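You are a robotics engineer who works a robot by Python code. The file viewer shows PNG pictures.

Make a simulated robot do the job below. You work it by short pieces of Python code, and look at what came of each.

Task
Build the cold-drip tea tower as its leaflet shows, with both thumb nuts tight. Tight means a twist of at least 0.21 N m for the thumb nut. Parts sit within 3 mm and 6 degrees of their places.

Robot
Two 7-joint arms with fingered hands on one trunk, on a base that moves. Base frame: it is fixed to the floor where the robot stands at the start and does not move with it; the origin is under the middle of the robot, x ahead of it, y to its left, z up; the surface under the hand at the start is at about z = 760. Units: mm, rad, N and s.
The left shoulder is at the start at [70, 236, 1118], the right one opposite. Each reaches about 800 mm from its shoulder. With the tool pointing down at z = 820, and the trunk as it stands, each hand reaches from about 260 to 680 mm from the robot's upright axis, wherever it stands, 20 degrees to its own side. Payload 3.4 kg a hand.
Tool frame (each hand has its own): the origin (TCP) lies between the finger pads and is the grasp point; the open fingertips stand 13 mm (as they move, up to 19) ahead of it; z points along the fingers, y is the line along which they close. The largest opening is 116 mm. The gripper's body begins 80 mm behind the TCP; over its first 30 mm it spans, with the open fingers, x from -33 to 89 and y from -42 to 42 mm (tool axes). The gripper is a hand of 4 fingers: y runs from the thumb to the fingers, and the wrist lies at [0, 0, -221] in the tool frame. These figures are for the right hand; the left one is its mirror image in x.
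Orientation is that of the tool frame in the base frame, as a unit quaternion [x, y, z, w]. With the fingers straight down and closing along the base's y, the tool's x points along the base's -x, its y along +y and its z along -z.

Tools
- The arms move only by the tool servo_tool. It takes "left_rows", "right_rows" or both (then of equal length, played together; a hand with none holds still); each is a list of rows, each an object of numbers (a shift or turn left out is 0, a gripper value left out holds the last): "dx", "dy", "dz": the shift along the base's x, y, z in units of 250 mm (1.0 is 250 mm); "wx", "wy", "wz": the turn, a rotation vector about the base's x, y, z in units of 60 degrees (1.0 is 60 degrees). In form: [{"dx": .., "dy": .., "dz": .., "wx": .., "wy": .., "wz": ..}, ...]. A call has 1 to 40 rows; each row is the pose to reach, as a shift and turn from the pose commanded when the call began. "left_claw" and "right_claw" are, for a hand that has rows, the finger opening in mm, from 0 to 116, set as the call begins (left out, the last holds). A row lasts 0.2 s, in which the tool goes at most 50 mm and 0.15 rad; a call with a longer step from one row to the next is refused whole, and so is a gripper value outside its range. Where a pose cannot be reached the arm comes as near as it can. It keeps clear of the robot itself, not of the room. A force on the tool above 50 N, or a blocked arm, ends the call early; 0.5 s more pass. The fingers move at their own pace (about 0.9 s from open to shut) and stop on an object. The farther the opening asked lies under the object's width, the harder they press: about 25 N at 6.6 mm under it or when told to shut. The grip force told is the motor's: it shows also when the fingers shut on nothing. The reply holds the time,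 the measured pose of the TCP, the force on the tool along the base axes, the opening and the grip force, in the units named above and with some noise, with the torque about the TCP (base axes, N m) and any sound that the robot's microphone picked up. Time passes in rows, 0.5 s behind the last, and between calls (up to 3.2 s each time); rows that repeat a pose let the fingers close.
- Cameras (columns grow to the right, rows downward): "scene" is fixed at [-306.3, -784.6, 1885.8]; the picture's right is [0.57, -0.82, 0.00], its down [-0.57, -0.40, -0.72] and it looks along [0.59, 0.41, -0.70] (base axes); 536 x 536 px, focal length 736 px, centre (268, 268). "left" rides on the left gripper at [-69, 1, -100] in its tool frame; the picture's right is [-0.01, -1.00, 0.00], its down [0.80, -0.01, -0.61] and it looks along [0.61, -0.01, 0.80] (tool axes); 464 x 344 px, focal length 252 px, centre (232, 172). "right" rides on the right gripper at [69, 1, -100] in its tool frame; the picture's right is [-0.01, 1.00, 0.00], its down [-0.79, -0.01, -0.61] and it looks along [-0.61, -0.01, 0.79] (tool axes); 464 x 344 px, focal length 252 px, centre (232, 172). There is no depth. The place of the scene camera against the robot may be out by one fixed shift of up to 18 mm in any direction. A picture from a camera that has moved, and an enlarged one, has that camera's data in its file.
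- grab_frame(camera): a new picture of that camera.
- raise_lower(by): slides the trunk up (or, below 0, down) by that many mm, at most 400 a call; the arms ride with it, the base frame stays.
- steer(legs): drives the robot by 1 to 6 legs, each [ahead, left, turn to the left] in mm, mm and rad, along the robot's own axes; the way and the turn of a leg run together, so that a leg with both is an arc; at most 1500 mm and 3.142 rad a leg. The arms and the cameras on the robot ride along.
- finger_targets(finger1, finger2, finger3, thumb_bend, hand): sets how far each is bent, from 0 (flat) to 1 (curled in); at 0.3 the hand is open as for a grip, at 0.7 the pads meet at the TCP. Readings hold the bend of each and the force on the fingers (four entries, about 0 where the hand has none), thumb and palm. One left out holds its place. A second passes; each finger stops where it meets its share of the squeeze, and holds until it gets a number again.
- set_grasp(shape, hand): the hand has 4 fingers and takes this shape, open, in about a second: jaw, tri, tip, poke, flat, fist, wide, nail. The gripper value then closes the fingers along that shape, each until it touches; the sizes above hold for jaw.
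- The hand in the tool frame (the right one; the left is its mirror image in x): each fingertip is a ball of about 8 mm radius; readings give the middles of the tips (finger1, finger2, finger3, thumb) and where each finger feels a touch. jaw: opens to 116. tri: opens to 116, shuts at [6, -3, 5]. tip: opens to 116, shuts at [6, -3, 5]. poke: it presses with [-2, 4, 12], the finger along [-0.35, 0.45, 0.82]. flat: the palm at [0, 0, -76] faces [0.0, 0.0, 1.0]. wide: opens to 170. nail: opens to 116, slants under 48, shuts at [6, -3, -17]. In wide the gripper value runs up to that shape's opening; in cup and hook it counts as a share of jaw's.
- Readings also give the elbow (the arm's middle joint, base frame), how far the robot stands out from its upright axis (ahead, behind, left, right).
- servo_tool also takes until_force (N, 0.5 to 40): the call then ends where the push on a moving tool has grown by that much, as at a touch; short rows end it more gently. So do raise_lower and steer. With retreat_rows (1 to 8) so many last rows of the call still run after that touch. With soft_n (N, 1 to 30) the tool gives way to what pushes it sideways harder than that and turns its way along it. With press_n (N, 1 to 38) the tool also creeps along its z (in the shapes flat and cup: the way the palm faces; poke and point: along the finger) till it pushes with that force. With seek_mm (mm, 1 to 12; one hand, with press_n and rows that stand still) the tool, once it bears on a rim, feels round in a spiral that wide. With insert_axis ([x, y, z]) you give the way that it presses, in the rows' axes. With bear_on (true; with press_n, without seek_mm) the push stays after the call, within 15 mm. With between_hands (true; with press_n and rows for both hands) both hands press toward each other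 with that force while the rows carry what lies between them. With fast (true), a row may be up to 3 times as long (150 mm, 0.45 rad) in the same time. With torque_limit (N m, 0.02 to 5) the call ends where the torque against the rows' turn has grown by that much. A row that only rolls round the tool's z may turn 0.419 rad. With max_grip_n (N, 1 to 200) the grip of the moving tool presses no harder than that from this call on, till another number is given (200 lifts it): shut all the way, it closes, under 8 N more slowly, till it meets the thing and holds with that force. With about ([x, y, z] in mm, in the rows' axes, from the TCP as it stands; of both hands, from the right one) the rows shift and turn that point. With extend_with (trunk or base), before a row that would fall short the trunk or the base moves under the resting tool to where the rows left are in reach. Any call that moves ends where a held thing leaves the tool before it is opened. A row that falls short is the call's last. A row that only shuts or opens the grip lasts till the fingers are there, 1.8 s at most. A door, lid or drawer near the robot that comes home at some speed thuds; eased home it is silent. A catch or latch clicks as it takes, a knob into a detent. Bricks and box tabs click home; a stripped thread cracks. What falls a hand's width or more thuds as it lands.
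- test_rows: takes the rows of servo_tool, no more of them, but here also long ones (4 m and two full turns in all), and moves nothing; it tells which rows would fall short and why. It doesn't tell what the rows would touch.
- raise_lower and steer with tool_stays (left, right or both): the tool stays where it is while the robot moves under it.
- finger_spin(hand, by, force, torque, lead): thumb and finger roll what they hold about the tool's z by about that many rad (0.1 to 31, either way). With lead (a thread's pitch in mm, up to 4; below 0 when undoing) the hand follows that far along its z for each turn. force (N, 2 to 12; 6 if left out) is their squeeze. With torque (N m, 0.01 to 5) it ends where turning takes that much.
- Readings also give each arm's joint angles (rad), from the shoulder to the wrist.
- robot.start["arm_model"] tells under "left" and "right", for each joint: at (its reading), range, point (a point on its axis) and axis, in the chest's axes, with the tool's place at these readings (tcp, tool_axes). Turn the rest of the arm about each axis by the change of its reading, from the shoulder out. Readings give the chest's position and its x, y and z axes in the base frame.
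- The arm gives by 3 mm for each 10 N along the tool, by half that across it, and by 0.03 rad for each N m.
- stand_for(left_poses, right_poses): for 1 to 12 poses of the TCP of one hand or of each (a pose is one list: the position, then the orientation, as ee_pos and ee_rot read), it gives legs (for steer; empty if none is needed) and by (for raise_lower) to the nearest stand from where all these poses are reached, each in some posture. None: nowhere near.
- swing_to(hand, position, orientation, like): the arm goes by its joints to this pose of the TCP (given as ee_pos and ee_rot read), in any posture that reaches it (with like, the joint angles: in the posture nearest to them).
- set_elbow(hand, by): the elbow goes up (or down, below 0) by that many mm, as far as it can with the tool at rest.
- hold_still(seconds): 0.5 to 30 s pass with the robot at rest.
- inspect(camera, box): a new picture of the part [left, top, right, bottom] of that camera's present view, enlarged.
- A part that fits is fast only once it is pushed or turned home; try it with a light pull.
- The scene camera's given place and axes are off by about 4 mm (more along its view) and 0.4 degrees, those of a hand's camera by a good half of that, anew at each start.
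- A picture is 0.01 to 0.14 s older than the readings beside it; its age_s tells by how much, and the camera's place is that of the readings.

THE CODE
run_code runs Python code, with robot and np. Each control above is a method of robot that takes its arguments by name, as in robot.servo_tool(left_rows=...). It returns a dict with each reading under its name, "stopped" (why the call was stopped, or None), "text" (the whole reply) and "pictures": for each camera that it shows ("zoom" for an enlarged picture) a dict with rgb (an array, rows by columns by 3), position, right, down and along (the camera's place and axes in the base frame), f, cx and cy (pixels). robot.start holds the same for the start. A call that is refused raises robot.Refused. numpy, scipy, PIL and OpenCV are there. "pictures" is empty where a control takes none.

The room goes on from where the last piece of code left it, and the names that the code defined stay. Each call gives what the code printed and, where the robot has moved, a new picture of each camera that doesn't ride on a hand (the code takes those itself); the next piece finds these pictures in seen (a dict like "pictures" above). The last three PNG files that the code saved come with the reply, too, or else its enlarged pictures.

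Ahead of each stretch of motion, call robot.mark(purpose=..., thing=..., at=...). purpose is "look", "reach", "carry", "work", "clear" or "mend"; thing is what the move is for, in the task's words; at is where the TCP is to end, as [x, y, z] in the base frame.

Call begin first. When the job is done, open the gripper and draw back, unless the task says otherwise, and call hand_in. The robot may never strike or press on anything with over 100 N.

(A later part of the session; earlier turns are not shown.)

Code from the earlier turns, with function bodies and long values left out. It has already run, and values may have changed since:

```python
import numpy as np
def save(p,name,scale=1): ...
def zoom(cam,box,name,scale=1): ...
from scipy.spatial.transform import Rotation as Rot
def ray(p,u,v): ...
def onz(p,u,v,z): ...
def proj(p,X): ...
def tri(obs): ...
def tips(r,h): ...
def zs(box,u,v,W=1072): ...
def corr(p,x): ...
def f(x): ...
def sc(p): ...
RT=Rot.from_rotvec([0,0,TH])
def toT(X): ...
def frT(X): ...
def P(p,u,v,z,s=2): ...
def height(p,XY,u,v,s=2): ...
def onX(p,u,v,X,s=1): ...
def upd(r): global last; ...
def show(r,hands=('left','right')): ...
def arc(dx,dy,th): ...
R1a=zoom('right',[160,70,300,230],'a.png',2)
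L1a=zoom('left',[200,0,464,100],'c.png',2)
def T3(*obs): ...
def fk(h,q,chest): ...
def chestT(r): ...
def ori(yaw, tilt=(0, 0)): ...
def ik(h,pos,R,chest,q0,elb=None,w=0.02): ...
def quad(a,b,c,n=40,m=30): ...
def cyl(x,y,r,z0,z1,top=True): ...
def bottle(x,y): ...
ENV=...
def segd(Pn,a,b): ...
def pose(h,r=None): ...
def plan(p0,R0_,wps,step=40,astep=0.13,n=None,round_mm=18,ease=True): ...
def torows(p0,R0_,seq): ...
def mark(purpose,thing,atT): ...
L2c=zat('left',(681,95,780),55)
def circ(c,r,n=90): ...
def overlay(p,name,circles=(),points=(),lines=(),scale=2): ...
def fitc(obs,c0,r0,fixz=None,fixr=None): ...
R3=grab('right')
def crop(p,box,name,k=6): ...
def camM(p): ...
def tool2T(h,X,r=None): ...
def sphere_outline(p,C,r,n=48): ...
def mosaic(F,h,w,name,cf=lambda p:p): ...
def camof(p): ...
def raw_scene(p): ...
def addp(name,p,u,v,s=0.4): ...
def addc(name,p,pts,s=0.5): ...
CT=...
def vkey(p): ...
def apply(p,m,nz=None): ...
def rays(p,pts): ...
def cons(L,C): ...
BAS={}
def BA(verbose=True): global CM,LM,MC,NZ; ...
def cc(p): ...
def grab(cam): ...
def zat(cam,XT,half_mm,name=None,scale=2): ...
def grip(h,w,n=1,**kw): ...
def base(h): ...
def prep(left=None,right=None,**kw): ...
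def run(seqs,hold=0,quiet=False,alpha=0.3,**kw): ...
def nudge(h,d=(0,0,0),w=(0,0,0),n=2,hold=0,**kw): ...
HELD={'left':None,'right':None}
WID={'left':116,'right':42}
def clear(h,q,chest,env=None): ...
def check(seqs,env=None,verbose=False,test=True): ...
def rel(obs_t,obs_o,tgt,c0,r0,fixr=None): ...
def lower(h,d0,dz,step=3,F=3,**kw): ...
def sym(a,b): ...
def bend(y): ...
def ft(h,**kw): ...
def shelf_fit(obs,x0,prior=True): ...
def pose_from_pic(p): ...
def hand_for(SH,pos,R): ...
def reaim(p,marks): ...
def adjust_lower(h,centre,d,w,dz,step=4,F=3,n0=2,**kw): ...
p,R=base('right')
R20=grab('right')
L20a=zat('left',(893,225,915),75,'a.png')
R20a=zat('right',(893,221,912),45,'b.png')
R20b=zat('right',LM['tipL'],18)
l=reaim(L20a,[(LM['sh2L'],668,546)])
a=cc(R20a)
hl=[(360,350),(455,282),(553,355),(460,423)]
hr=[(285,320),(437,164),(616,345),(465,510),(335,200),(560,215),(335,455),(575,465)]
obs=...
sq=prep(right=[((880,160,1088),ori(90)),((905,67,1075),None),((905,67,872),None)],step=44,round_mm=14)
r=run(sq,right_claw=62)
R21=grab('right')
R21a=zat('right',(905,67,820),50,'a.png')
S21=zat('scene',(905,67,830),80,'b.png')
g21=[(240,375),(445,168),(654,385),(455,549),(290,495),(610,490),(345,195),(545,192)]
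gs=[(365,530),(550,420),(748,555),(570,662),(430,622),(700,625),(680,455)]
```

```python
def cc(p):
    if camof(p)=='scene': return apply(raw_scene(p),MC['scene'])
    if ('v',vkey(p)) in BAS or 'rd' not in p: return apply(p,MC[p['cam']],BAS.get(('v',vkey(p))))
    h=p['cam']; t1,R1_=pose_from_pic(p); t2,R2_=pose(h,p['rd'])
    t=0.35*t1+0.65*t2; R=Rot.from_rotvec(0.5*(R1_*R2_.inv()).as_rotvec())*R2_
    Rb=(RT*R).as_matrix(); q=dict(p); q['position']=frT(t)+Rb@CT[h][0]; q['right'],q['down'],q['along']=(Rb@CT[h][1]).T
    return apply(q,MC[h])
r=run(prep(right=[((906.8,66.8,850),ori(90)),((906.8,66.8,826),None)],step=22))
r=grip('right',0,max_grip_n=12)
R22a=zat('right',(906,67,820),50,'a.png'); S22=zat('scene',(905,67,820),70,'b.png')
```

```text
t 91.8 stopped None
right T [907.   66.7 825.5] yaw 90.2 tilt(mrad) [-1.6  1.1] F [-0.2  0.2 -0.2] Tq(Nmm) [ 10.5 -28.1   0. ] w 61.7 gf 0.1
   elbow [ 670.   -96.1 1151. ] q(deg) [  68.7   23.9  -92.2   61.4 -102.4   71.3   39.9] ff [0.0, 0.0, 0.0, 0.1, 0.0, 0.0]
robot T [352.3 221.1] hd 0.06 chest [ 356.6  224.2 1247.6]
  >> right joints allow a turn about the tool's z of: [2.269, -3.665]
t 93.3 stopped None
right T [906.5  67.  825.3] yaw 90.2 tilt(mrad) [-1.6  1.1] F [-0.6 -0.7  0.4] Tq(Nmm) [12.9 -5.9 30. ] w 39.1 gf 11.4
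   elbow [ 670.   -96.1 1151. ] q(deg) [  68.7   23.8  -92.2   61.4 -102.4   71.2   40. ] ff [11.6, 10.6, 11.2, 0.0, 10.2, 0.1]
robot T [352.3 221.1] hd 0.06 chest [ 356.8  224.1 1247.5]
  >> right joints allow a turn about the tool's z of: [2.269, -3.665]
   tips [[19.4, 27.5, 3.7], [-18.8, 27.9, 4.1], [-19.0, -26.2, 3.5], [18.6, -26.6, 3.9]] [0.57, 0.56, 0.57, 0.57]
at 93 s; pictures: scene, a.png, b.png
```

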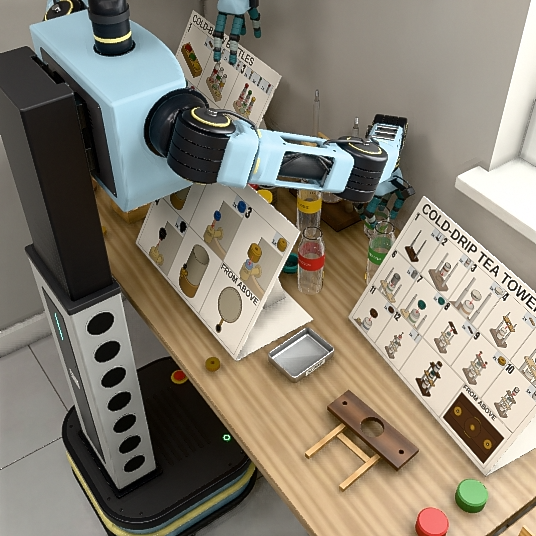

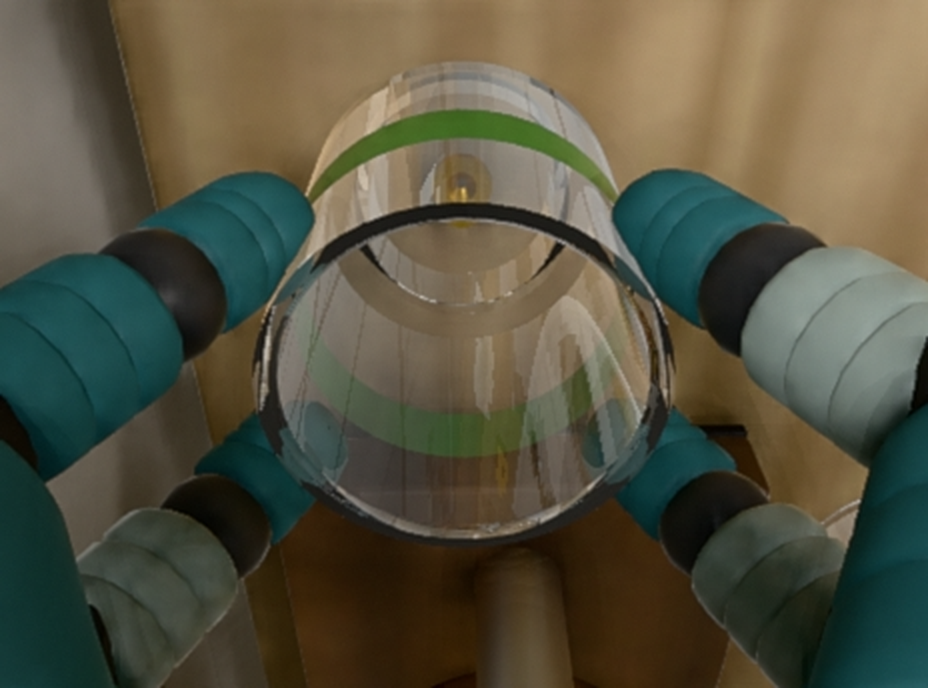

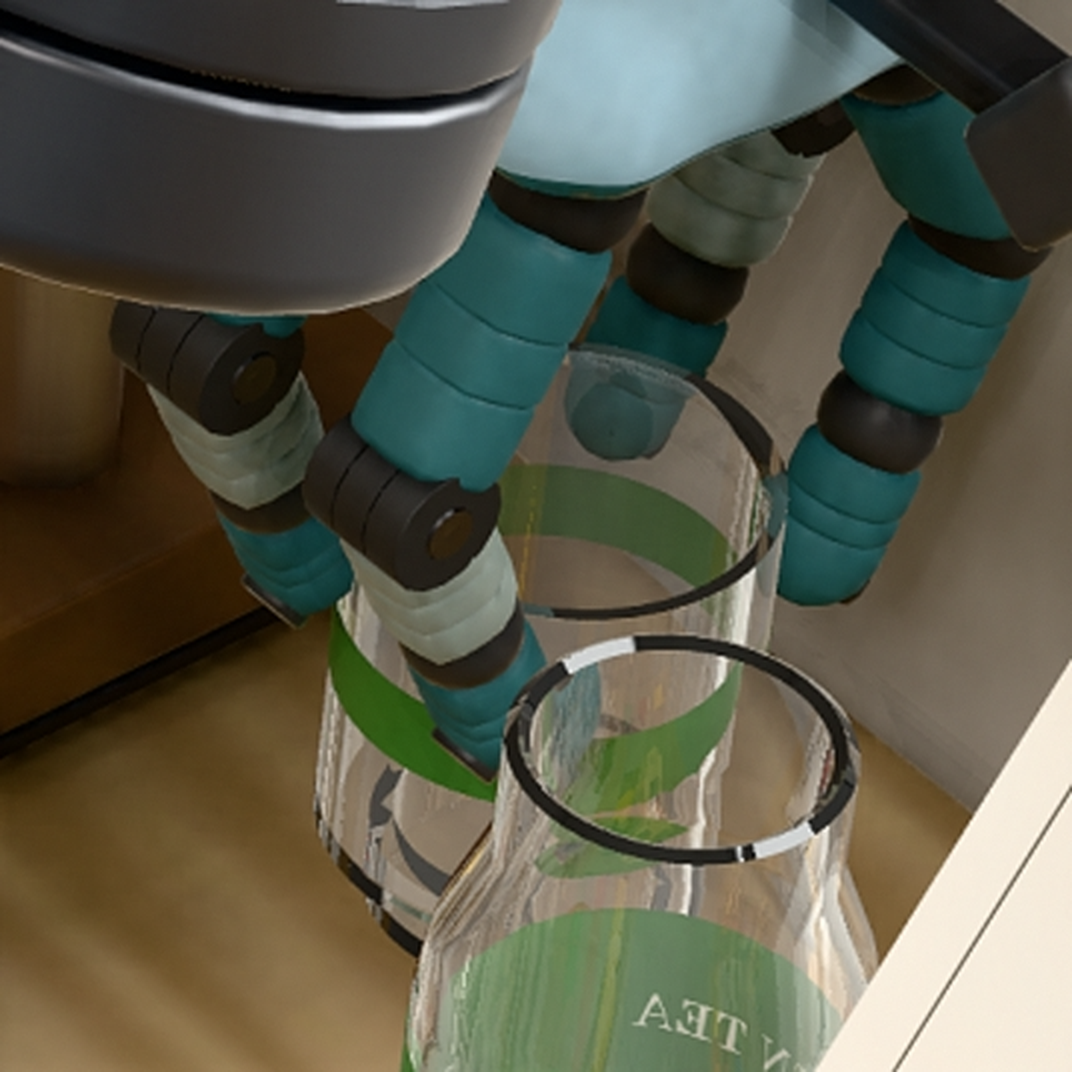

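```python
HOLE=np.array([892.2,220.4,912.3,21.3])
HELD['right']=[((0,0,0),(0,0,45),28)]; WID['right']=39
p,R=base('right')
sq=prep(right=[((903,67,1135),None),((892.5,220.5,1140),None),((892.5,220.5,990),None)],step=40,round_mm=16)
check(sq)
mark('carry','green-banded glass',(892.5,220.5,967))
r=run(sq)
R23a=zat('right',(893,221,935),50,'a.png'); L23a=zat('left',(893,221,945),60,'b.png'); S23=zat('scene',(893,221,930),60,'c.png')
```

```text
right 18 rows; min clear [((5, 'held0', 'lshelf'), 17, np.float64(0.0)), ((13, 'kn-19-1', 'wall'), 0, np.float64(0.0)), ((13, 'kn-19-1', 'wall'), 1, np.float64(0.0))] max err 0.0 end q [ 85.   7. -88.  63. -95.  89.  56.] elbow [ 700.  -16. 1222.]
test: ['every row is in reach']
t 98.5 stopped None
right T [893.5 221.8 990.1] yaw 90.2 tilt(mrad) [-0.5  2.8] F [-0.4  0.2 -0.3] Tq(Nmm) [  1.1 -31.6   0. ] w 39.1 gf 12.1
   elbow [ 699.   -16.4 1224.6] q(deg) [ 85.4   7.  -89.1  63.1 -94.2  88.1  56.1] ff [11.3, 10.5, 11.5, 0.1, 10.8, 0.0]
robot T [352.3 221.1] hd 0.06 chest [ 357.4  223.6 1245.8]
  >> right joints allow a turn about the tool's z of: [2.094, -3.84]
at 99 s; pictures: scene, a.png, b.png, c.png
```

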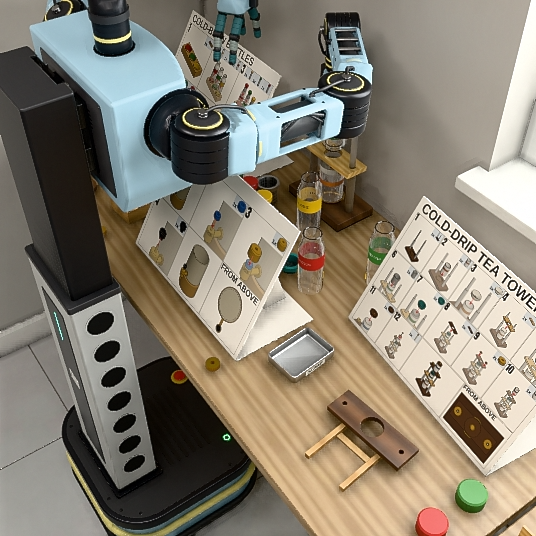

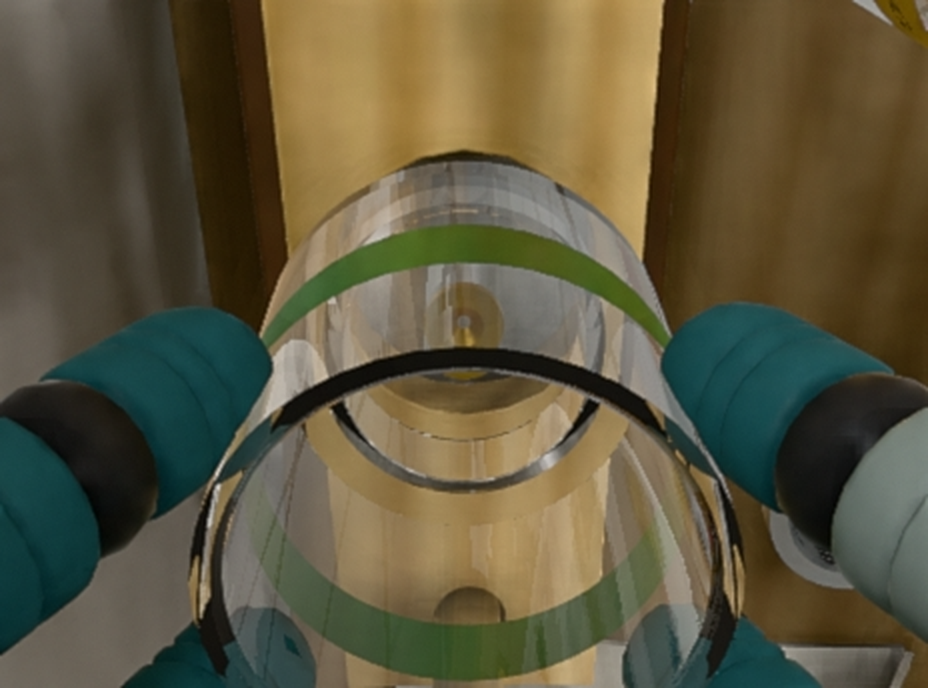

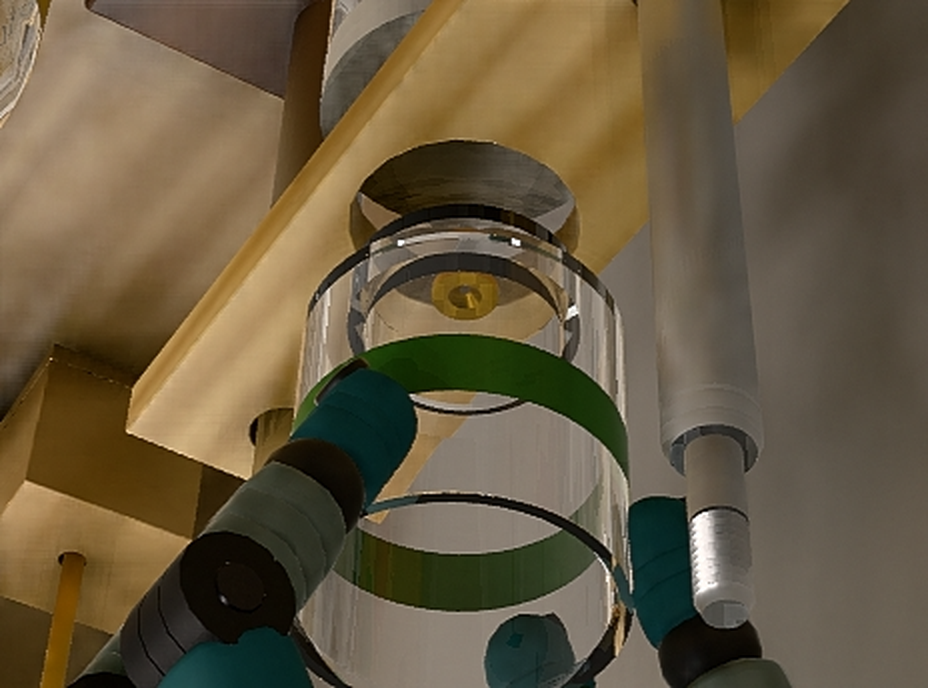

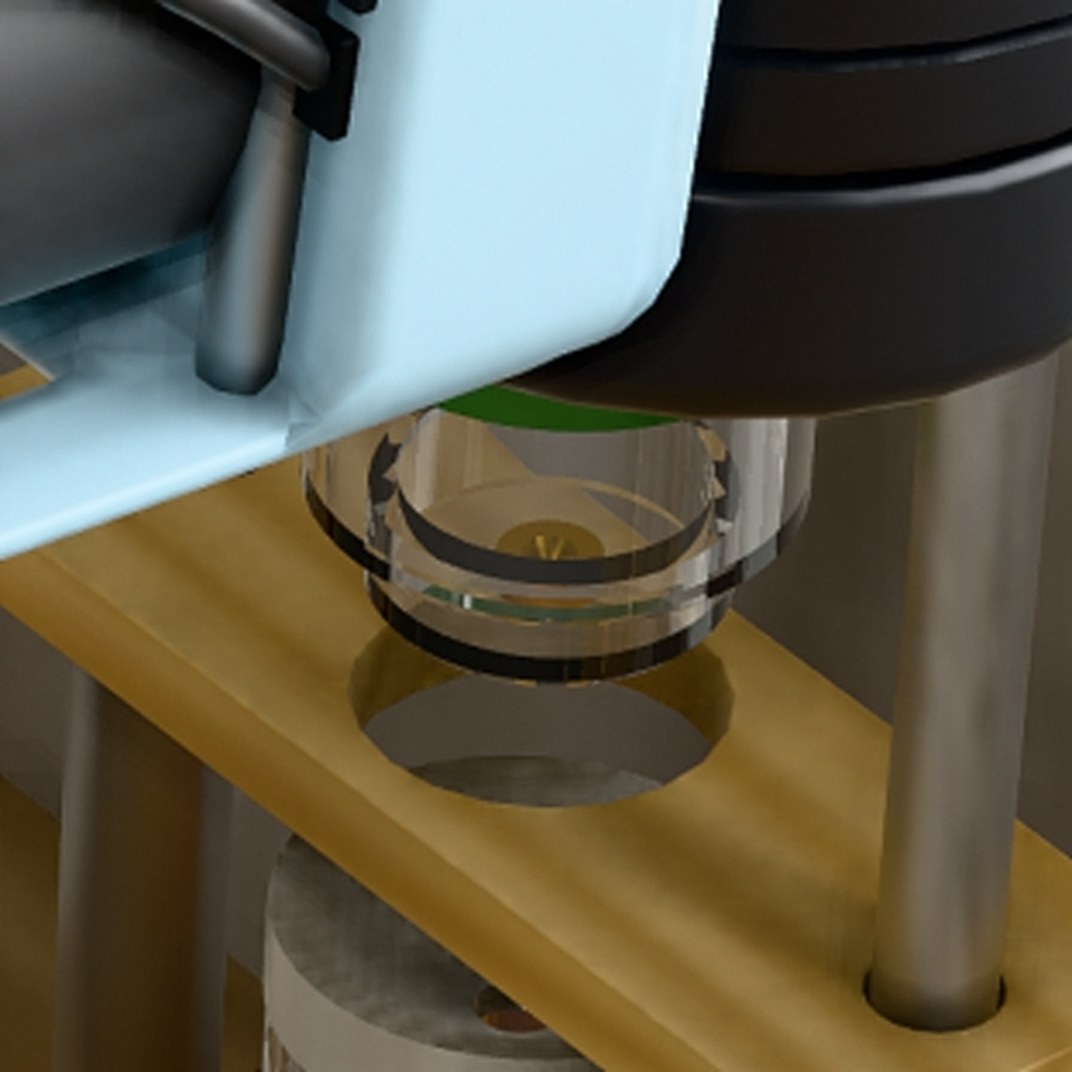

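```python
x=rel([(S23,[(348,695),(540,807),(734,700),(410,772),(675,778)]),(L23a,[(349,220),(465,139),(580,220),(390,160),(540,160)])],
      [(S23,[(366,580),(420,650),(550,684),(680,648),(733,585)]),(L23a,[(465,204),(400,220),(530,220),(370,243),(565,245)])],HOLE,(893,221,925),20)
```

```text
circle [892.73, 220.44, 912.3, 21.3] rms 0.10
circle [892.35, 220.16, 912.3, 21.3] rms 0.14
circle [892.58, 220.79, 927.7, 20.06] rms 0.35
offset from target [0.38, 0.39, 15.4]
at 99 s; pictures: none, as the robot has not moved
```

```python
r=lower('right',(-0.3,-0.4),30,step=2.5,F=3)
R24a=zat('right',(893,221,925),50,'a.png'); L24a=zat('left',(893,221,935),60,'b.png'); S24=zat('scene',(893,221,920),60,'c.png')
```

```text
t 101.8 stopped stopped in row 12 (right hand): the force on the tool changed by as much as was asked; the commanded pose now lies on the row's line, as far along as the tool got
right T [892.1 219.3 963. ] yaw 90.2 tilt(mrad) [-0.5  2.8] F [0.3 0.5 0.3] Tq(Nmm) [69.1 15.  10. ] w 39.5 gf 11.9
   elbow [ 696.9  -14.3 1211.9] q(deg) [ 82.9   7.1 -90.5  62.7 -95.6  85.4  55.9] ff [11.7, 10.8, 12.2, 0.0, 10.8, 0.0]
robot T [352.3 221.1] hd 0.06 chest [ 357.3  223.9 1245.8]
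  >> right joints allow a turn about the tool's z of: [2.094, -3.84]
  >> stopped in row 12 (right hand): the force on the tool changed by as much as was asked; the commanded pose now lies on the row's line, as far along as the tool got
at 102 s; pictures: scene, a.png, b.png, c.png
```

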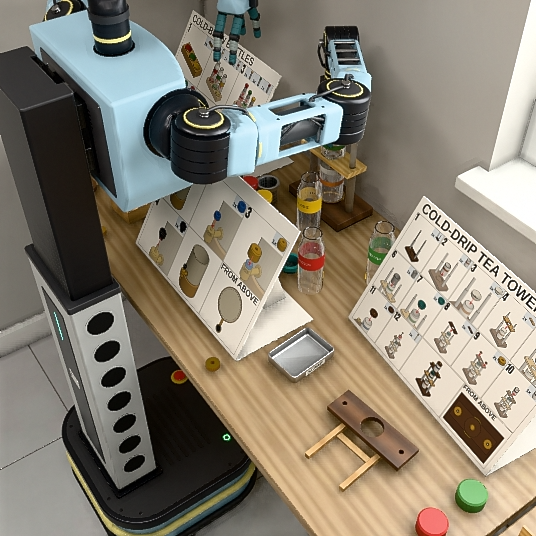

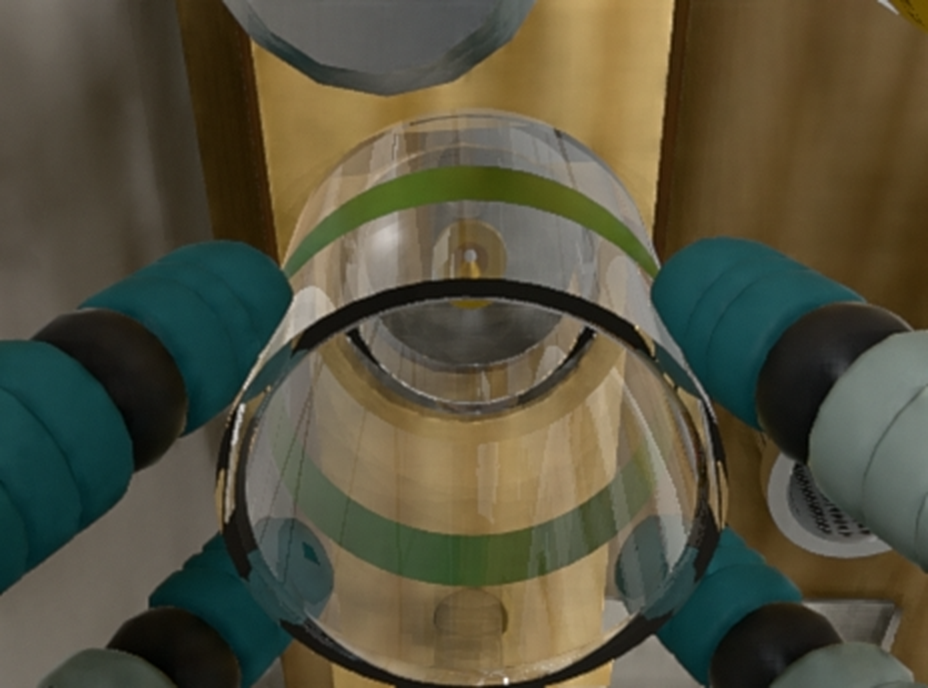

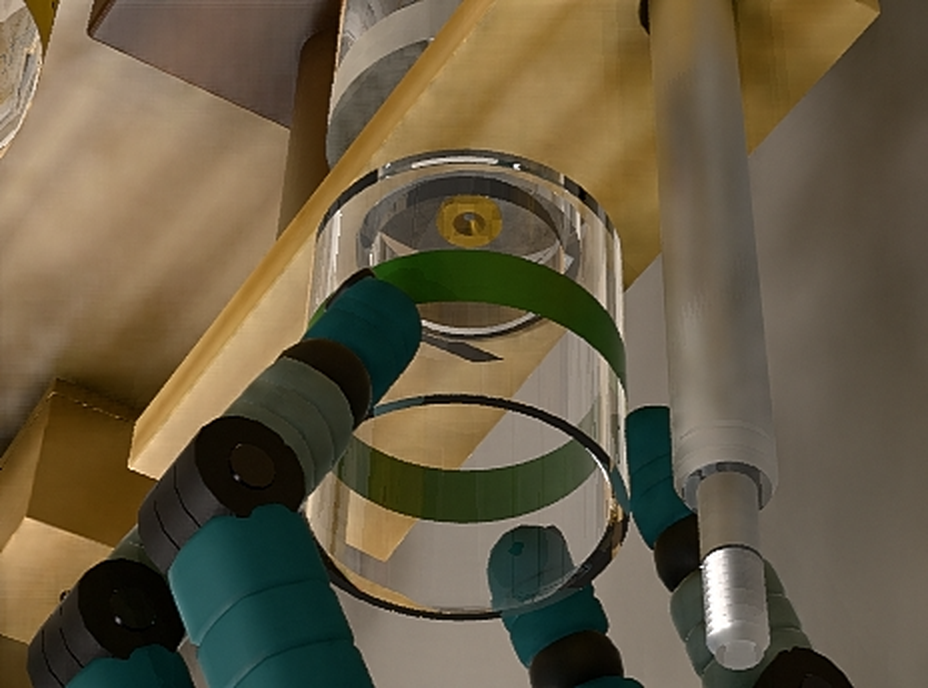

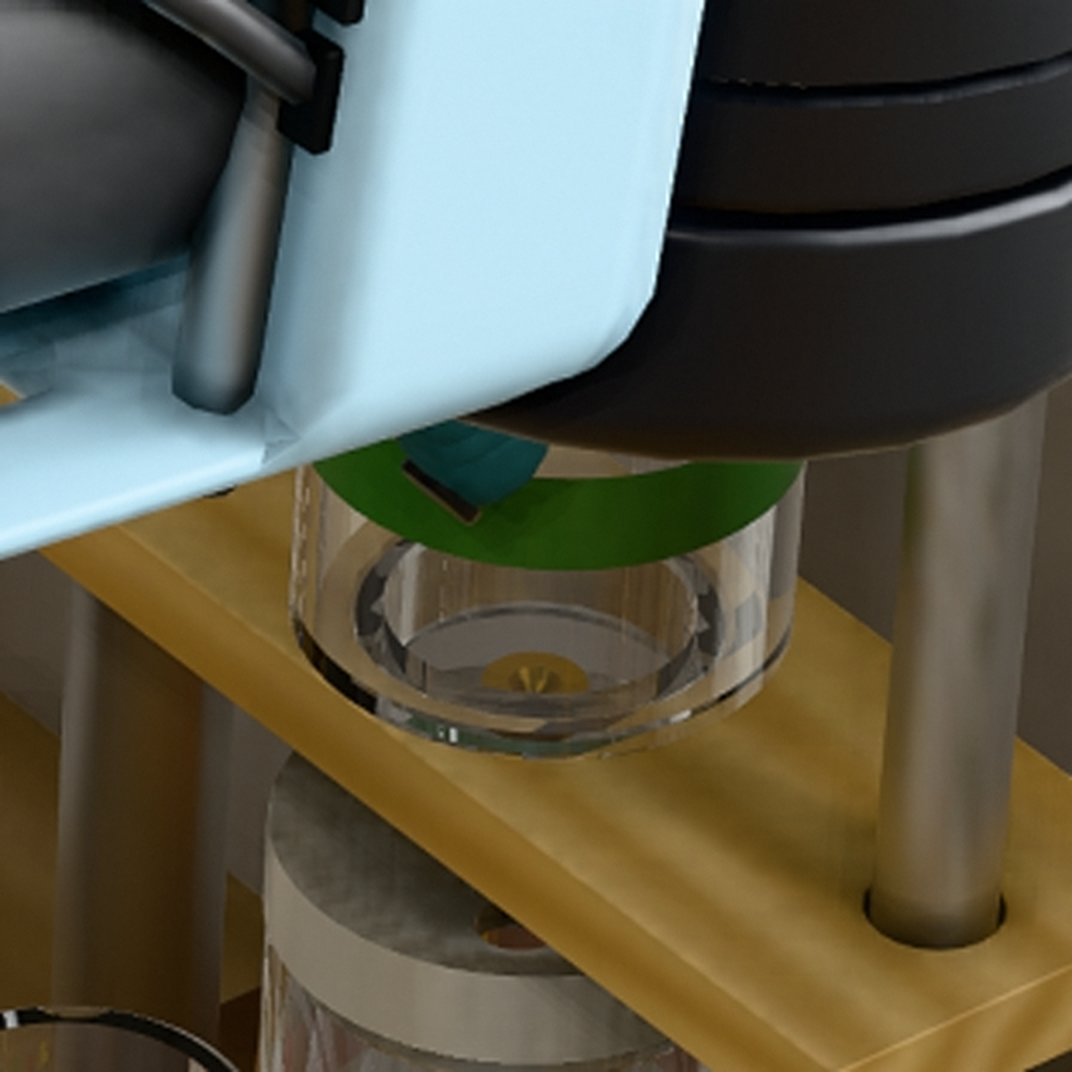

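```python
St=zat('scene',(682,50,835),100,'a.png'); Lt=zat('left',(682,95,775),45,'b.png'); save(L2c,'c.png',2)
```

```text
at 102 s; pictures: a.png, b.png, c.png
```

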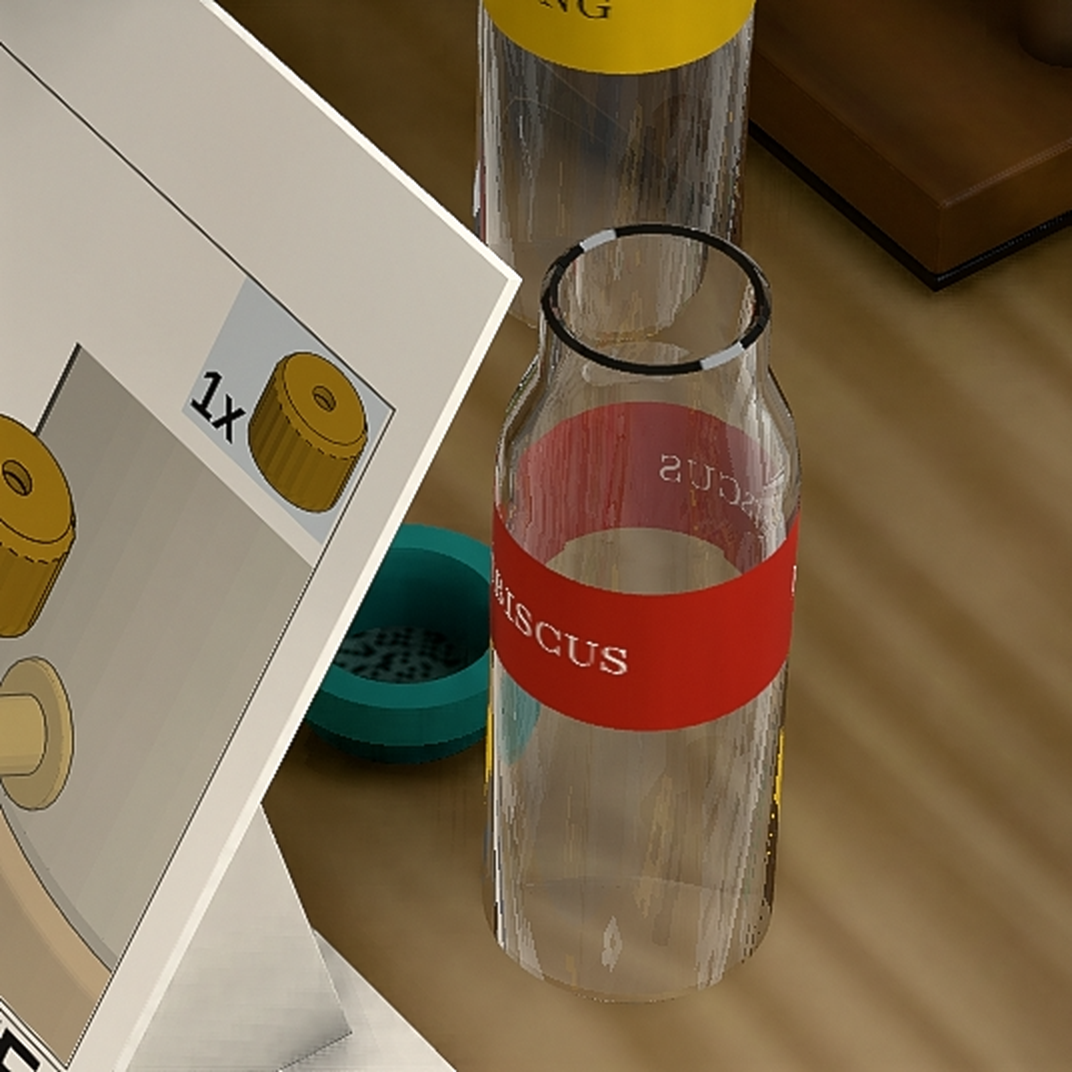

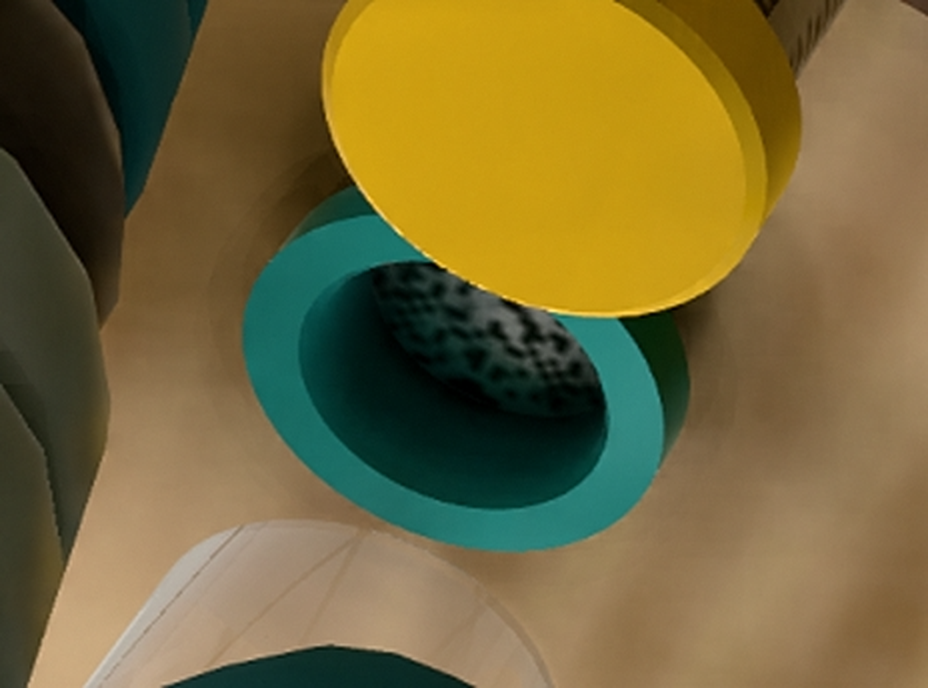

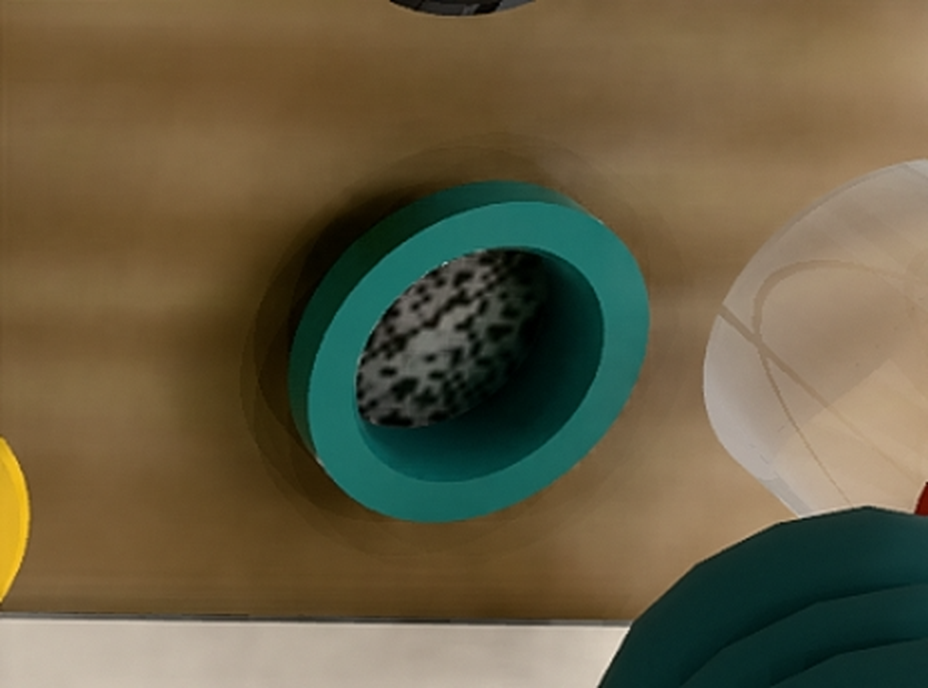

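```python
s_=cc(St)
tl=fitc([(cc(L2c),[(307,410),(440,522),(650,320),(525,201),(400,245),(560,478)]),(cc(Lt),[(243,335),(510,552),(665,425),(360,215),(330,480),(620,520)]),(s_,[(415,524),(405,709),(315,684),(485,540)])],(682,95,781),25)
print('flange bottom',height(s_,tl[:2]+tl[3]*np.array([-0.6,-0.8]),403,746))
rb=fitc([(s_,[(540,298),(657,222),(772,300),(655,376)]),(cc(R1a),[(366,222),(427,167),(488,222),(428,277)]),(cc(R3),[(0,18),(130,65),(222,5),(60,52)])],(682,23,916),19)
rb0=fitc([(s_,[(482,895),(628,1002),(773,900),(520,965),(735,965)])],(682,23,760.5),26,fixz=760.5)
for u,v in [(772,300),(770,365),(785,400),(800,450),(800,510),(792,630)]:
    Y=height(s_,rb[:2],u,v); print(Y[2].round(),np.linalg.norm(Y[:2]-rb[:2]).round(1))
yi=fitc([(cc(Lt),[(321,75),(610,317),(767,185),(430,255),(720,285)])],(693,214,877),22,fixz=877)
print('holder',P(cc(R1a),800,175,785),P(cc(R1a),786,148,760),'fin',P(cc(L1a),665,210,764),P(cc(L1a),845,473,930))
```

```text
circle [682.54, 95.02, 782.1, 26.05] rms 0.28
flange bottom [667.1  74.1 772. ]
circle [682.09, 22.42, 915.6, 20.43] rms 0.18
circle [684.8, 26.08, 760.5, 27.52] rms 0.29
917.0 20.4
901.0 20.8
893.0 23.8
882.0 27.1
867.0 27.8
837.0 27.7
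circle [693.59, 212.11, 877.0, 20.8] rms 0.16
holder [722.  186.8 785. ] [719.4 185.8 760. ] fin [617.7  25.9 764. ] [539. -10. 930.]
at 102 s; pictures: none, as the robot has not moved
```

```python
def sdbox(Q,c,hs,rr,Rm=None):
    q=Q-np.array(c)
    if Rm is not None: q=q@Rm
    q=np.abs(q)-(np.array(hs)-rr); return np.linalg.norm(np.maximum(q,0),axis=1)+np.minimum(q.max(1),0)-rr
def sdcap(Q,a,b,rr):
    a=np.array(a,float);b=np.array(b,float);ab=b-a; t=np.clip((Q-a)@ab/(ab@ab),0,1); return np.linalg.norm(Q-a-t[:,None]*ab,axis=1)-rr
Rcam=np.array([[0.795,0,0.607],[0,1,0],[0.607,0,-0.795]]).T
def handsd(Q,h,wid):
    Q=Q*np.array([1 if h=='right' else -1,1,1]); w=wid/2+8; kn=47+w*0.16 if w<58 else 56
    out={'palm':sdbox(Q,(0,0,-101.5),(33,42,21.5),8),'wrist':sdcap(Q,(0,0,-150),(0,0,-221),42),'cam':sdbox(Q,(74.5,0,-107),(10.5,10.5,10.5),1,Rcam),'brk':sdcap(Q,(72,0,-110),(35,0,-135),8),'box':sdbox(Q,(-40,0,-108),(8.5,7.5,15),1)}
    fs=[]
    for a in (-19,19):
        for b in (-1,1):
            fs+=[sdcap(Q,(a,b*kn,-39),(a,b*28,-80),11),sdcap(Q,(a-5,b*kn,-39),(a+5,b*kn,-39),11),sdcap(Q,(a,b*kn,-39),(a,b*w,5),9)]
    out['fing']=np.min(fs,axis=0); return out
def bottle(x,y):
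    return np.vstack([cyl(x,y,rr,z,z+0.1,False) for z,rr in [(z,np.interp(z,[760,878,893,901,916],[27.8,27.8,24,20.8,20.6])) for z in np.arange(760,917,4)]])
ENV['red']=bottle(682.1,22.4); ENV['yellow']=bottle(790,172); ENV['gbottle']=bottle(814,-47)
ENV['infusers']=np.r_[cyl(693.5,213,21,760,878),cyl(696,275,21,760,878),cyl(698.5,337,21,760,878),quad((665,186,786),(722,186,786),(670,365,786),10,20)]
ENV['fin']=np.array([(618,26,762)])+np.array([[ (1-a)*0+a*(-75)-b*(1-a)*170,0,a*175] for a in np.linspace(0,1,30) for b in np.linspace(0,1,10)])
def hclear(h,pos,R,wid,keys):
    res=[]
    for e in keys:
        Q=R.inv().apply(ENV[e]-pos)
        for k,v in handsd(Q,h,wid).items(): res.append((round(float(v.min()),1),k,e))
    return sorted(res)
best=[]
for yaw in list(range(40,80,4))+list(range(100,140,4))+list(range(230,320,5)):
    for tx in (0,-3,-6):
        R=ori(yaw,(tx,0)); pos=np.array([682.5,95,777])-R.apply([0,0,5])
        c=hclear('right',pos,R,52,['red','yellow','infusers','fin','urnleaf']); best.append((c[0][0],yaw,tx,c[:3]))
for tx in (0,-3,-6):
    for b in sorted([b for b in best if b[2]==tx],reverse=True)[:5]: print(b)
print('basket')
for yaw in (160,170,180,190,200):
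    print(yaw,hclear('left',np.array([779.3,321.3,814]),ori(yaw),60,['infusers','bottleleaf','lshelf','posts','yellow'])[:3])
```

```text
(2.5, 240, 0, [(2.5, 'palm', 'red'), (4.2, 'fing', 'red'), (4.6, 'box', 'red')])
(2.2, 300, 0, [(2.2, 'palm', 'red'), (3.6, 'fing', 'red'), (5.2, 'box', 'red')])
(1.8, 295, 0, [(1.8, 'box', 'red'), (4.9, 'palm', 'red'), (7.9, 'fing', 'red')])
(1.7, 290, 0, [(1.7, 'box', 'red'), (7.4, 'palm', 'red'), (10.7, 'fing', 'red')])
(1.7, 245, 0, [(1.7, 'box', 'red'), (5.3, 'palm', 'red'), (8.3, 'fing', 'red')])
(7.3, 295, -3, [(7.3, 'box', 'red'), (9.5, 'palm', 'red'), (9.7, 'fing', 'red')])
(7.3, 245, -3, [(7.3, 'box', 'red'), (9.7, 'palm', 'red'), (10.4, 'fing', 'red')])
(5.4, 240, -3, [(5.4, 'fing', 'red'), (7.2, 'palm', 'red'), (9.3, 'box', 'red')])
(4.8, 290, -3, [(4.8, 'box', 'red'), (12.0, 'palm', 'red'), (13.1, 'fing', 'red')])
(4.7, 300, -3, [(4.7, 'fing', 'red'), (7.0, 'palm', 'red'), (9.7, 'box', 'red')])
(10.1, 295, -6, [(10.1, 'fing', 'red'), (12.4, 'box', 'red'), (14.3, 'palm', 'red')])
(9.6, 290, -6, [(9.6, 'box', 'red'), (13.2, 'fing', 'red'), (16.6, 'cam', 'infusers')])
(8.3, 285, -6, [(8.3, 'box', 'red'), (10.1, 'cam', 'infusers'), (16.5, 'fing', 'red')])
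(8.0, 245, -6, [(8.0, 'cam', 'infusers'), (10.5, 'fing', 'red'), (11.9, 'box', 'red')])
(6.9, 240, -6, [(6.9, 'fing', 'red'), (11.9, 'palm', 'red'), (14.1, 'cam', 'infusers')])
basket
160 [(11.2, 'fing', 'infusers'), (25.4, 'fing', 'bottleleaf'), (28.7, 'cam', 'infusers')]
170 [(18.6, 'fing', 'infusers'), (28.2, 'fing', 'bottleleaf'), (28.7, 'cam', 'infusers')]
180 [(24.7, 'fing', 'bottleleaf'), (27.9, 'fing', 'infusers'), (28.7, 'cam', 'infusers')]
190 [(21.5, 'fing', 'bottleleaf'), (26.0, 'fing', 'infusers'), (28.7, 'cam', 'infusers')]
200 [(15.9, 'fing', 'infusers'), (22.6, 'fing', 'bottleleaf'), (27.0, 'palm', 'infusers')]
at 102 s; pictures: none, as the robot has not moved
```

```python
p,R=base('right'); HELD['right']=None; WID['right']=60
mark('clear','green-banded glass',(p[0],p[1],1075))
s=[(p,R),(p,R)]+plan(p,R,[((p[0],p[1],1075),None)],step=40)
r=run({'right':s},right_claw=58)
R25a=zat('right',(893,221,965),45,'a.png'); L25a=zat('left',(893,221,950),55,'b.png'); R25b=zat('right',LM['tipL'],18); L25b=zat('left',(779,321,812),45)
WID['right']=72; WID['left']=62
DK=np.array([547.8,-336.7]); dax=np.array([-15.6,135.0]); dax/=np.linalg.norm(dax)
sq=prep(right=[((875,190,1100),None),((750,-20,1090),None),((670,-200,1040),None),((570,-330,910),ori(96.6)),((*(DK-6*dax),835),None)],
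        left=[((778,400,1110),ori(150)),((779.3,321.3,1010),ori(178)),((779.3,321.3,860),None)],step=46,round_mm=20)
check(sq)
for a_,b_ in zip(sq['left'],sq['right']): print(np.linalg.norm(a_[0][:2]-b_[0][:2]).round(),end=' ')
```

```text
t 104.7 stopped None
right T [ 892.   219.9 1073.8] yaw 90.2 tilt(mrad) [-0.5  2.8] F [ 0.5 -0.1 -0.5] Tq(Nmm) [ 2.4 22.2 20. ] w 57.5 gf 0.1
   elbow [ 698.2  -16.9 1263.2] q(deg) [ 93.1   7.2 -84.7  63.5 -89.8  96.2  56.4] ff [0.0, 0.0, 0.0, 0.1, 0.1, 0.0]
robot T [352.3 221.1] hd 0.06 chest [ 357.2  223.7 1245.8]
  >> right joints allow a turn about the tool's z of: [1.92, -3.84]
left 19 rows; min clear [((27, 'kn19-1', 'bottleleaf'), 18, np.float64(0.0)), ((29, 'kn19-1', 'bottleleaf'), 17, np.float64(0.0)), ((34, 'f-191', 'infusers'), 16, np.float64(0.0))] max err 0.0 end q [  90.   28. -120.  101.  -96.   61.  162.] elbow [ 680.  567. 1231.]
right 19 rows; min clear [((36, 'kn-19-1', 'wall'), 0, np.float64(0.0)), ((42, 'f-19-1', 'posts'), 2, np.float64(0.0)), ((44, 'f19-1', 'posts'), 1, np.float64(0.0))] max err 0.0 end q [  81.  118. -120.  104.  -96.   52.  -19.] elbow [ 322. -266. 1246.]
test: ['every row is in reach']
244.0 265.0 291.0 321.0 353.0 386.0 417.0 446.0 474.0 503.0 532.0 557.0 582.0 612.0 644.0 675.0 692.0 700.0 703.0
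at 105 s; pictures: scene, a.png, b.png
```

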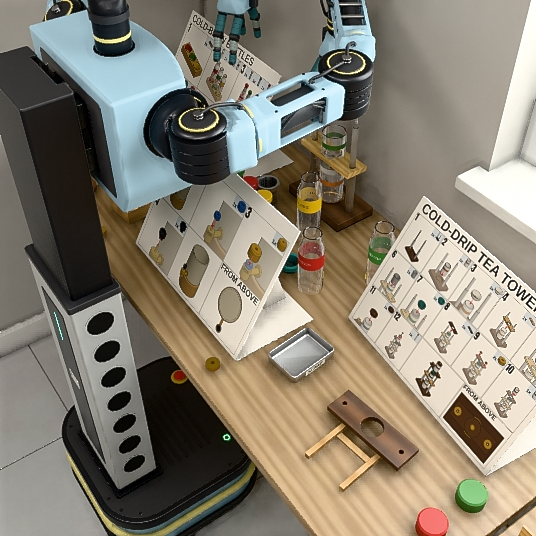

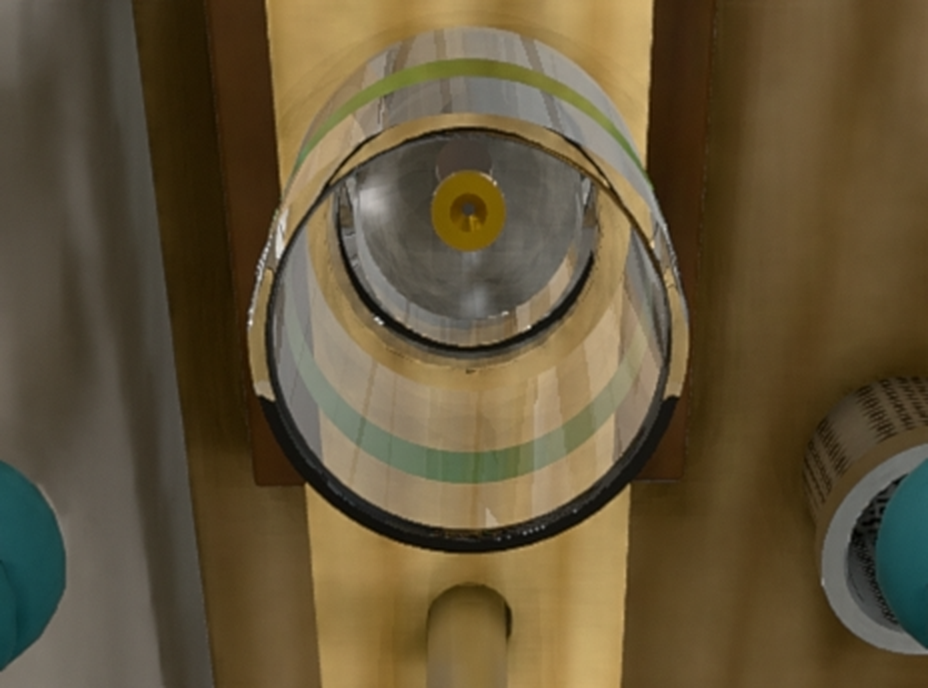

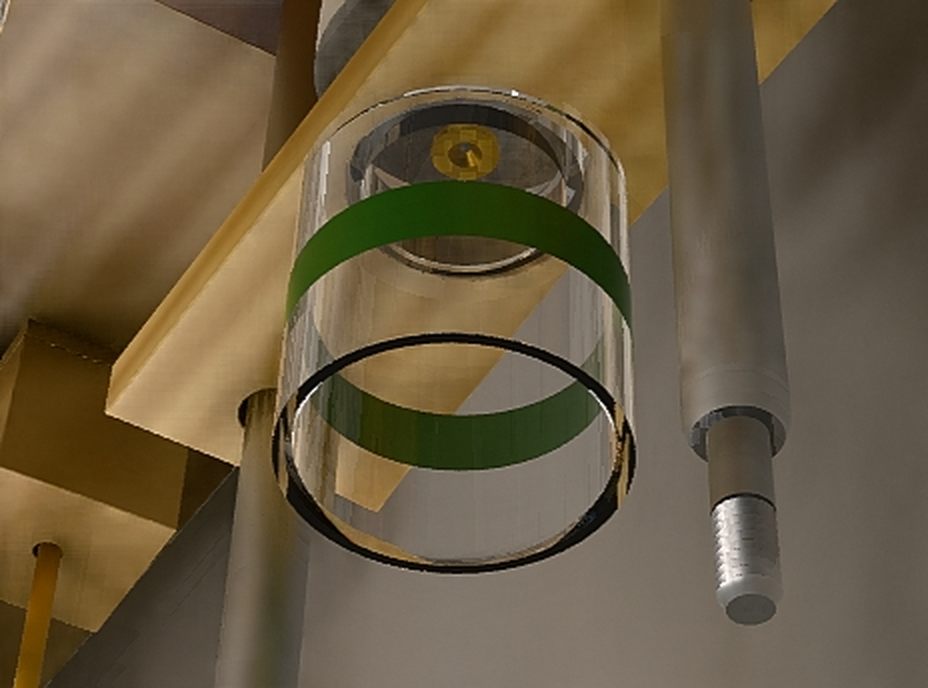

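```python
GR=fitc([(cc(R25a),[(247,335),(689,335),(468,113),(468,553),(310,485),(625,485),(330,170),(605,170)]),(cc(L25a),[(272,455),(637,455),(455,333),(455,574),(320,535),(595,535),(330,367),(580,367)])],(892,220,971),27.7)
sq=prep(right=[((875,190,1100),None),((750,-20,1090),None),((670,-200,1040),None),((570,-330,910),ori(96.6)),((*(DK-6*dax),835),None)],
        left=[((778,400,1110),ori(148)),((779.3,321.3,1010),ori(173)),((779.3,321.3,860),None)],step=46,round_mm=20)
mark('reach','steel basket',(779.3,321.3,814))
r=run(sq,left_claw=62,right_claw=72)
L26=grab('left'); save(L26,'l.png',2); L26a=zat('left',(779,321,812),45,'a.png'); R26a=zat('right',(548,-320,783),75,'b.png')
```

```text
circle [892.59, 219.76, 970.71, 27.83] rms 0.33
t 109.2 stopped None
left T [777.9 320.1 859.9] yaw 172.9 tilt(mrad) [-0.7  6. ] F [-0.5 -0.3 -0.8] Tq(Nmm) [  4.6 -41.  -10. ] w 61.5 gf 0.0
   elbow [ 675.1  564.7 1233.2] q(deg) [  90.5   27.8 -119.9  100.4  -95.5   60.9  156.7] ff [0.0, 0.0, 0.0, 0.0, 0.0, 0.1]
right T [ 549.6 -342.   835.9] yaw 96.1 tilt(mrad) [ 0.6 -2.8] F [ 0.2 -0.   0.3] Tq(Nmm) [ 23.3 -34.   10. ] w 70.3 gf 0.0
   elbow [ 322.7 -264.1 1251.9] q(deg) [  79.3  117.2 -119.2  105.3  -96.3   51.3  -16.9] ff [0.0, 0.0, 0.0, 0.0, 0.1, 0.0]
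robot T [352.2 221. ] hd 0.06 chest [ 355.1  222.5 1243.9]
  >> left joints allow a turn about the tool's z of: [5.585, -0.175]
  >> right joints allow a turn about the tool's z of: [3.316, -2.618]
at 109 s; pictures: scene, l.png, a.png, b.png
```

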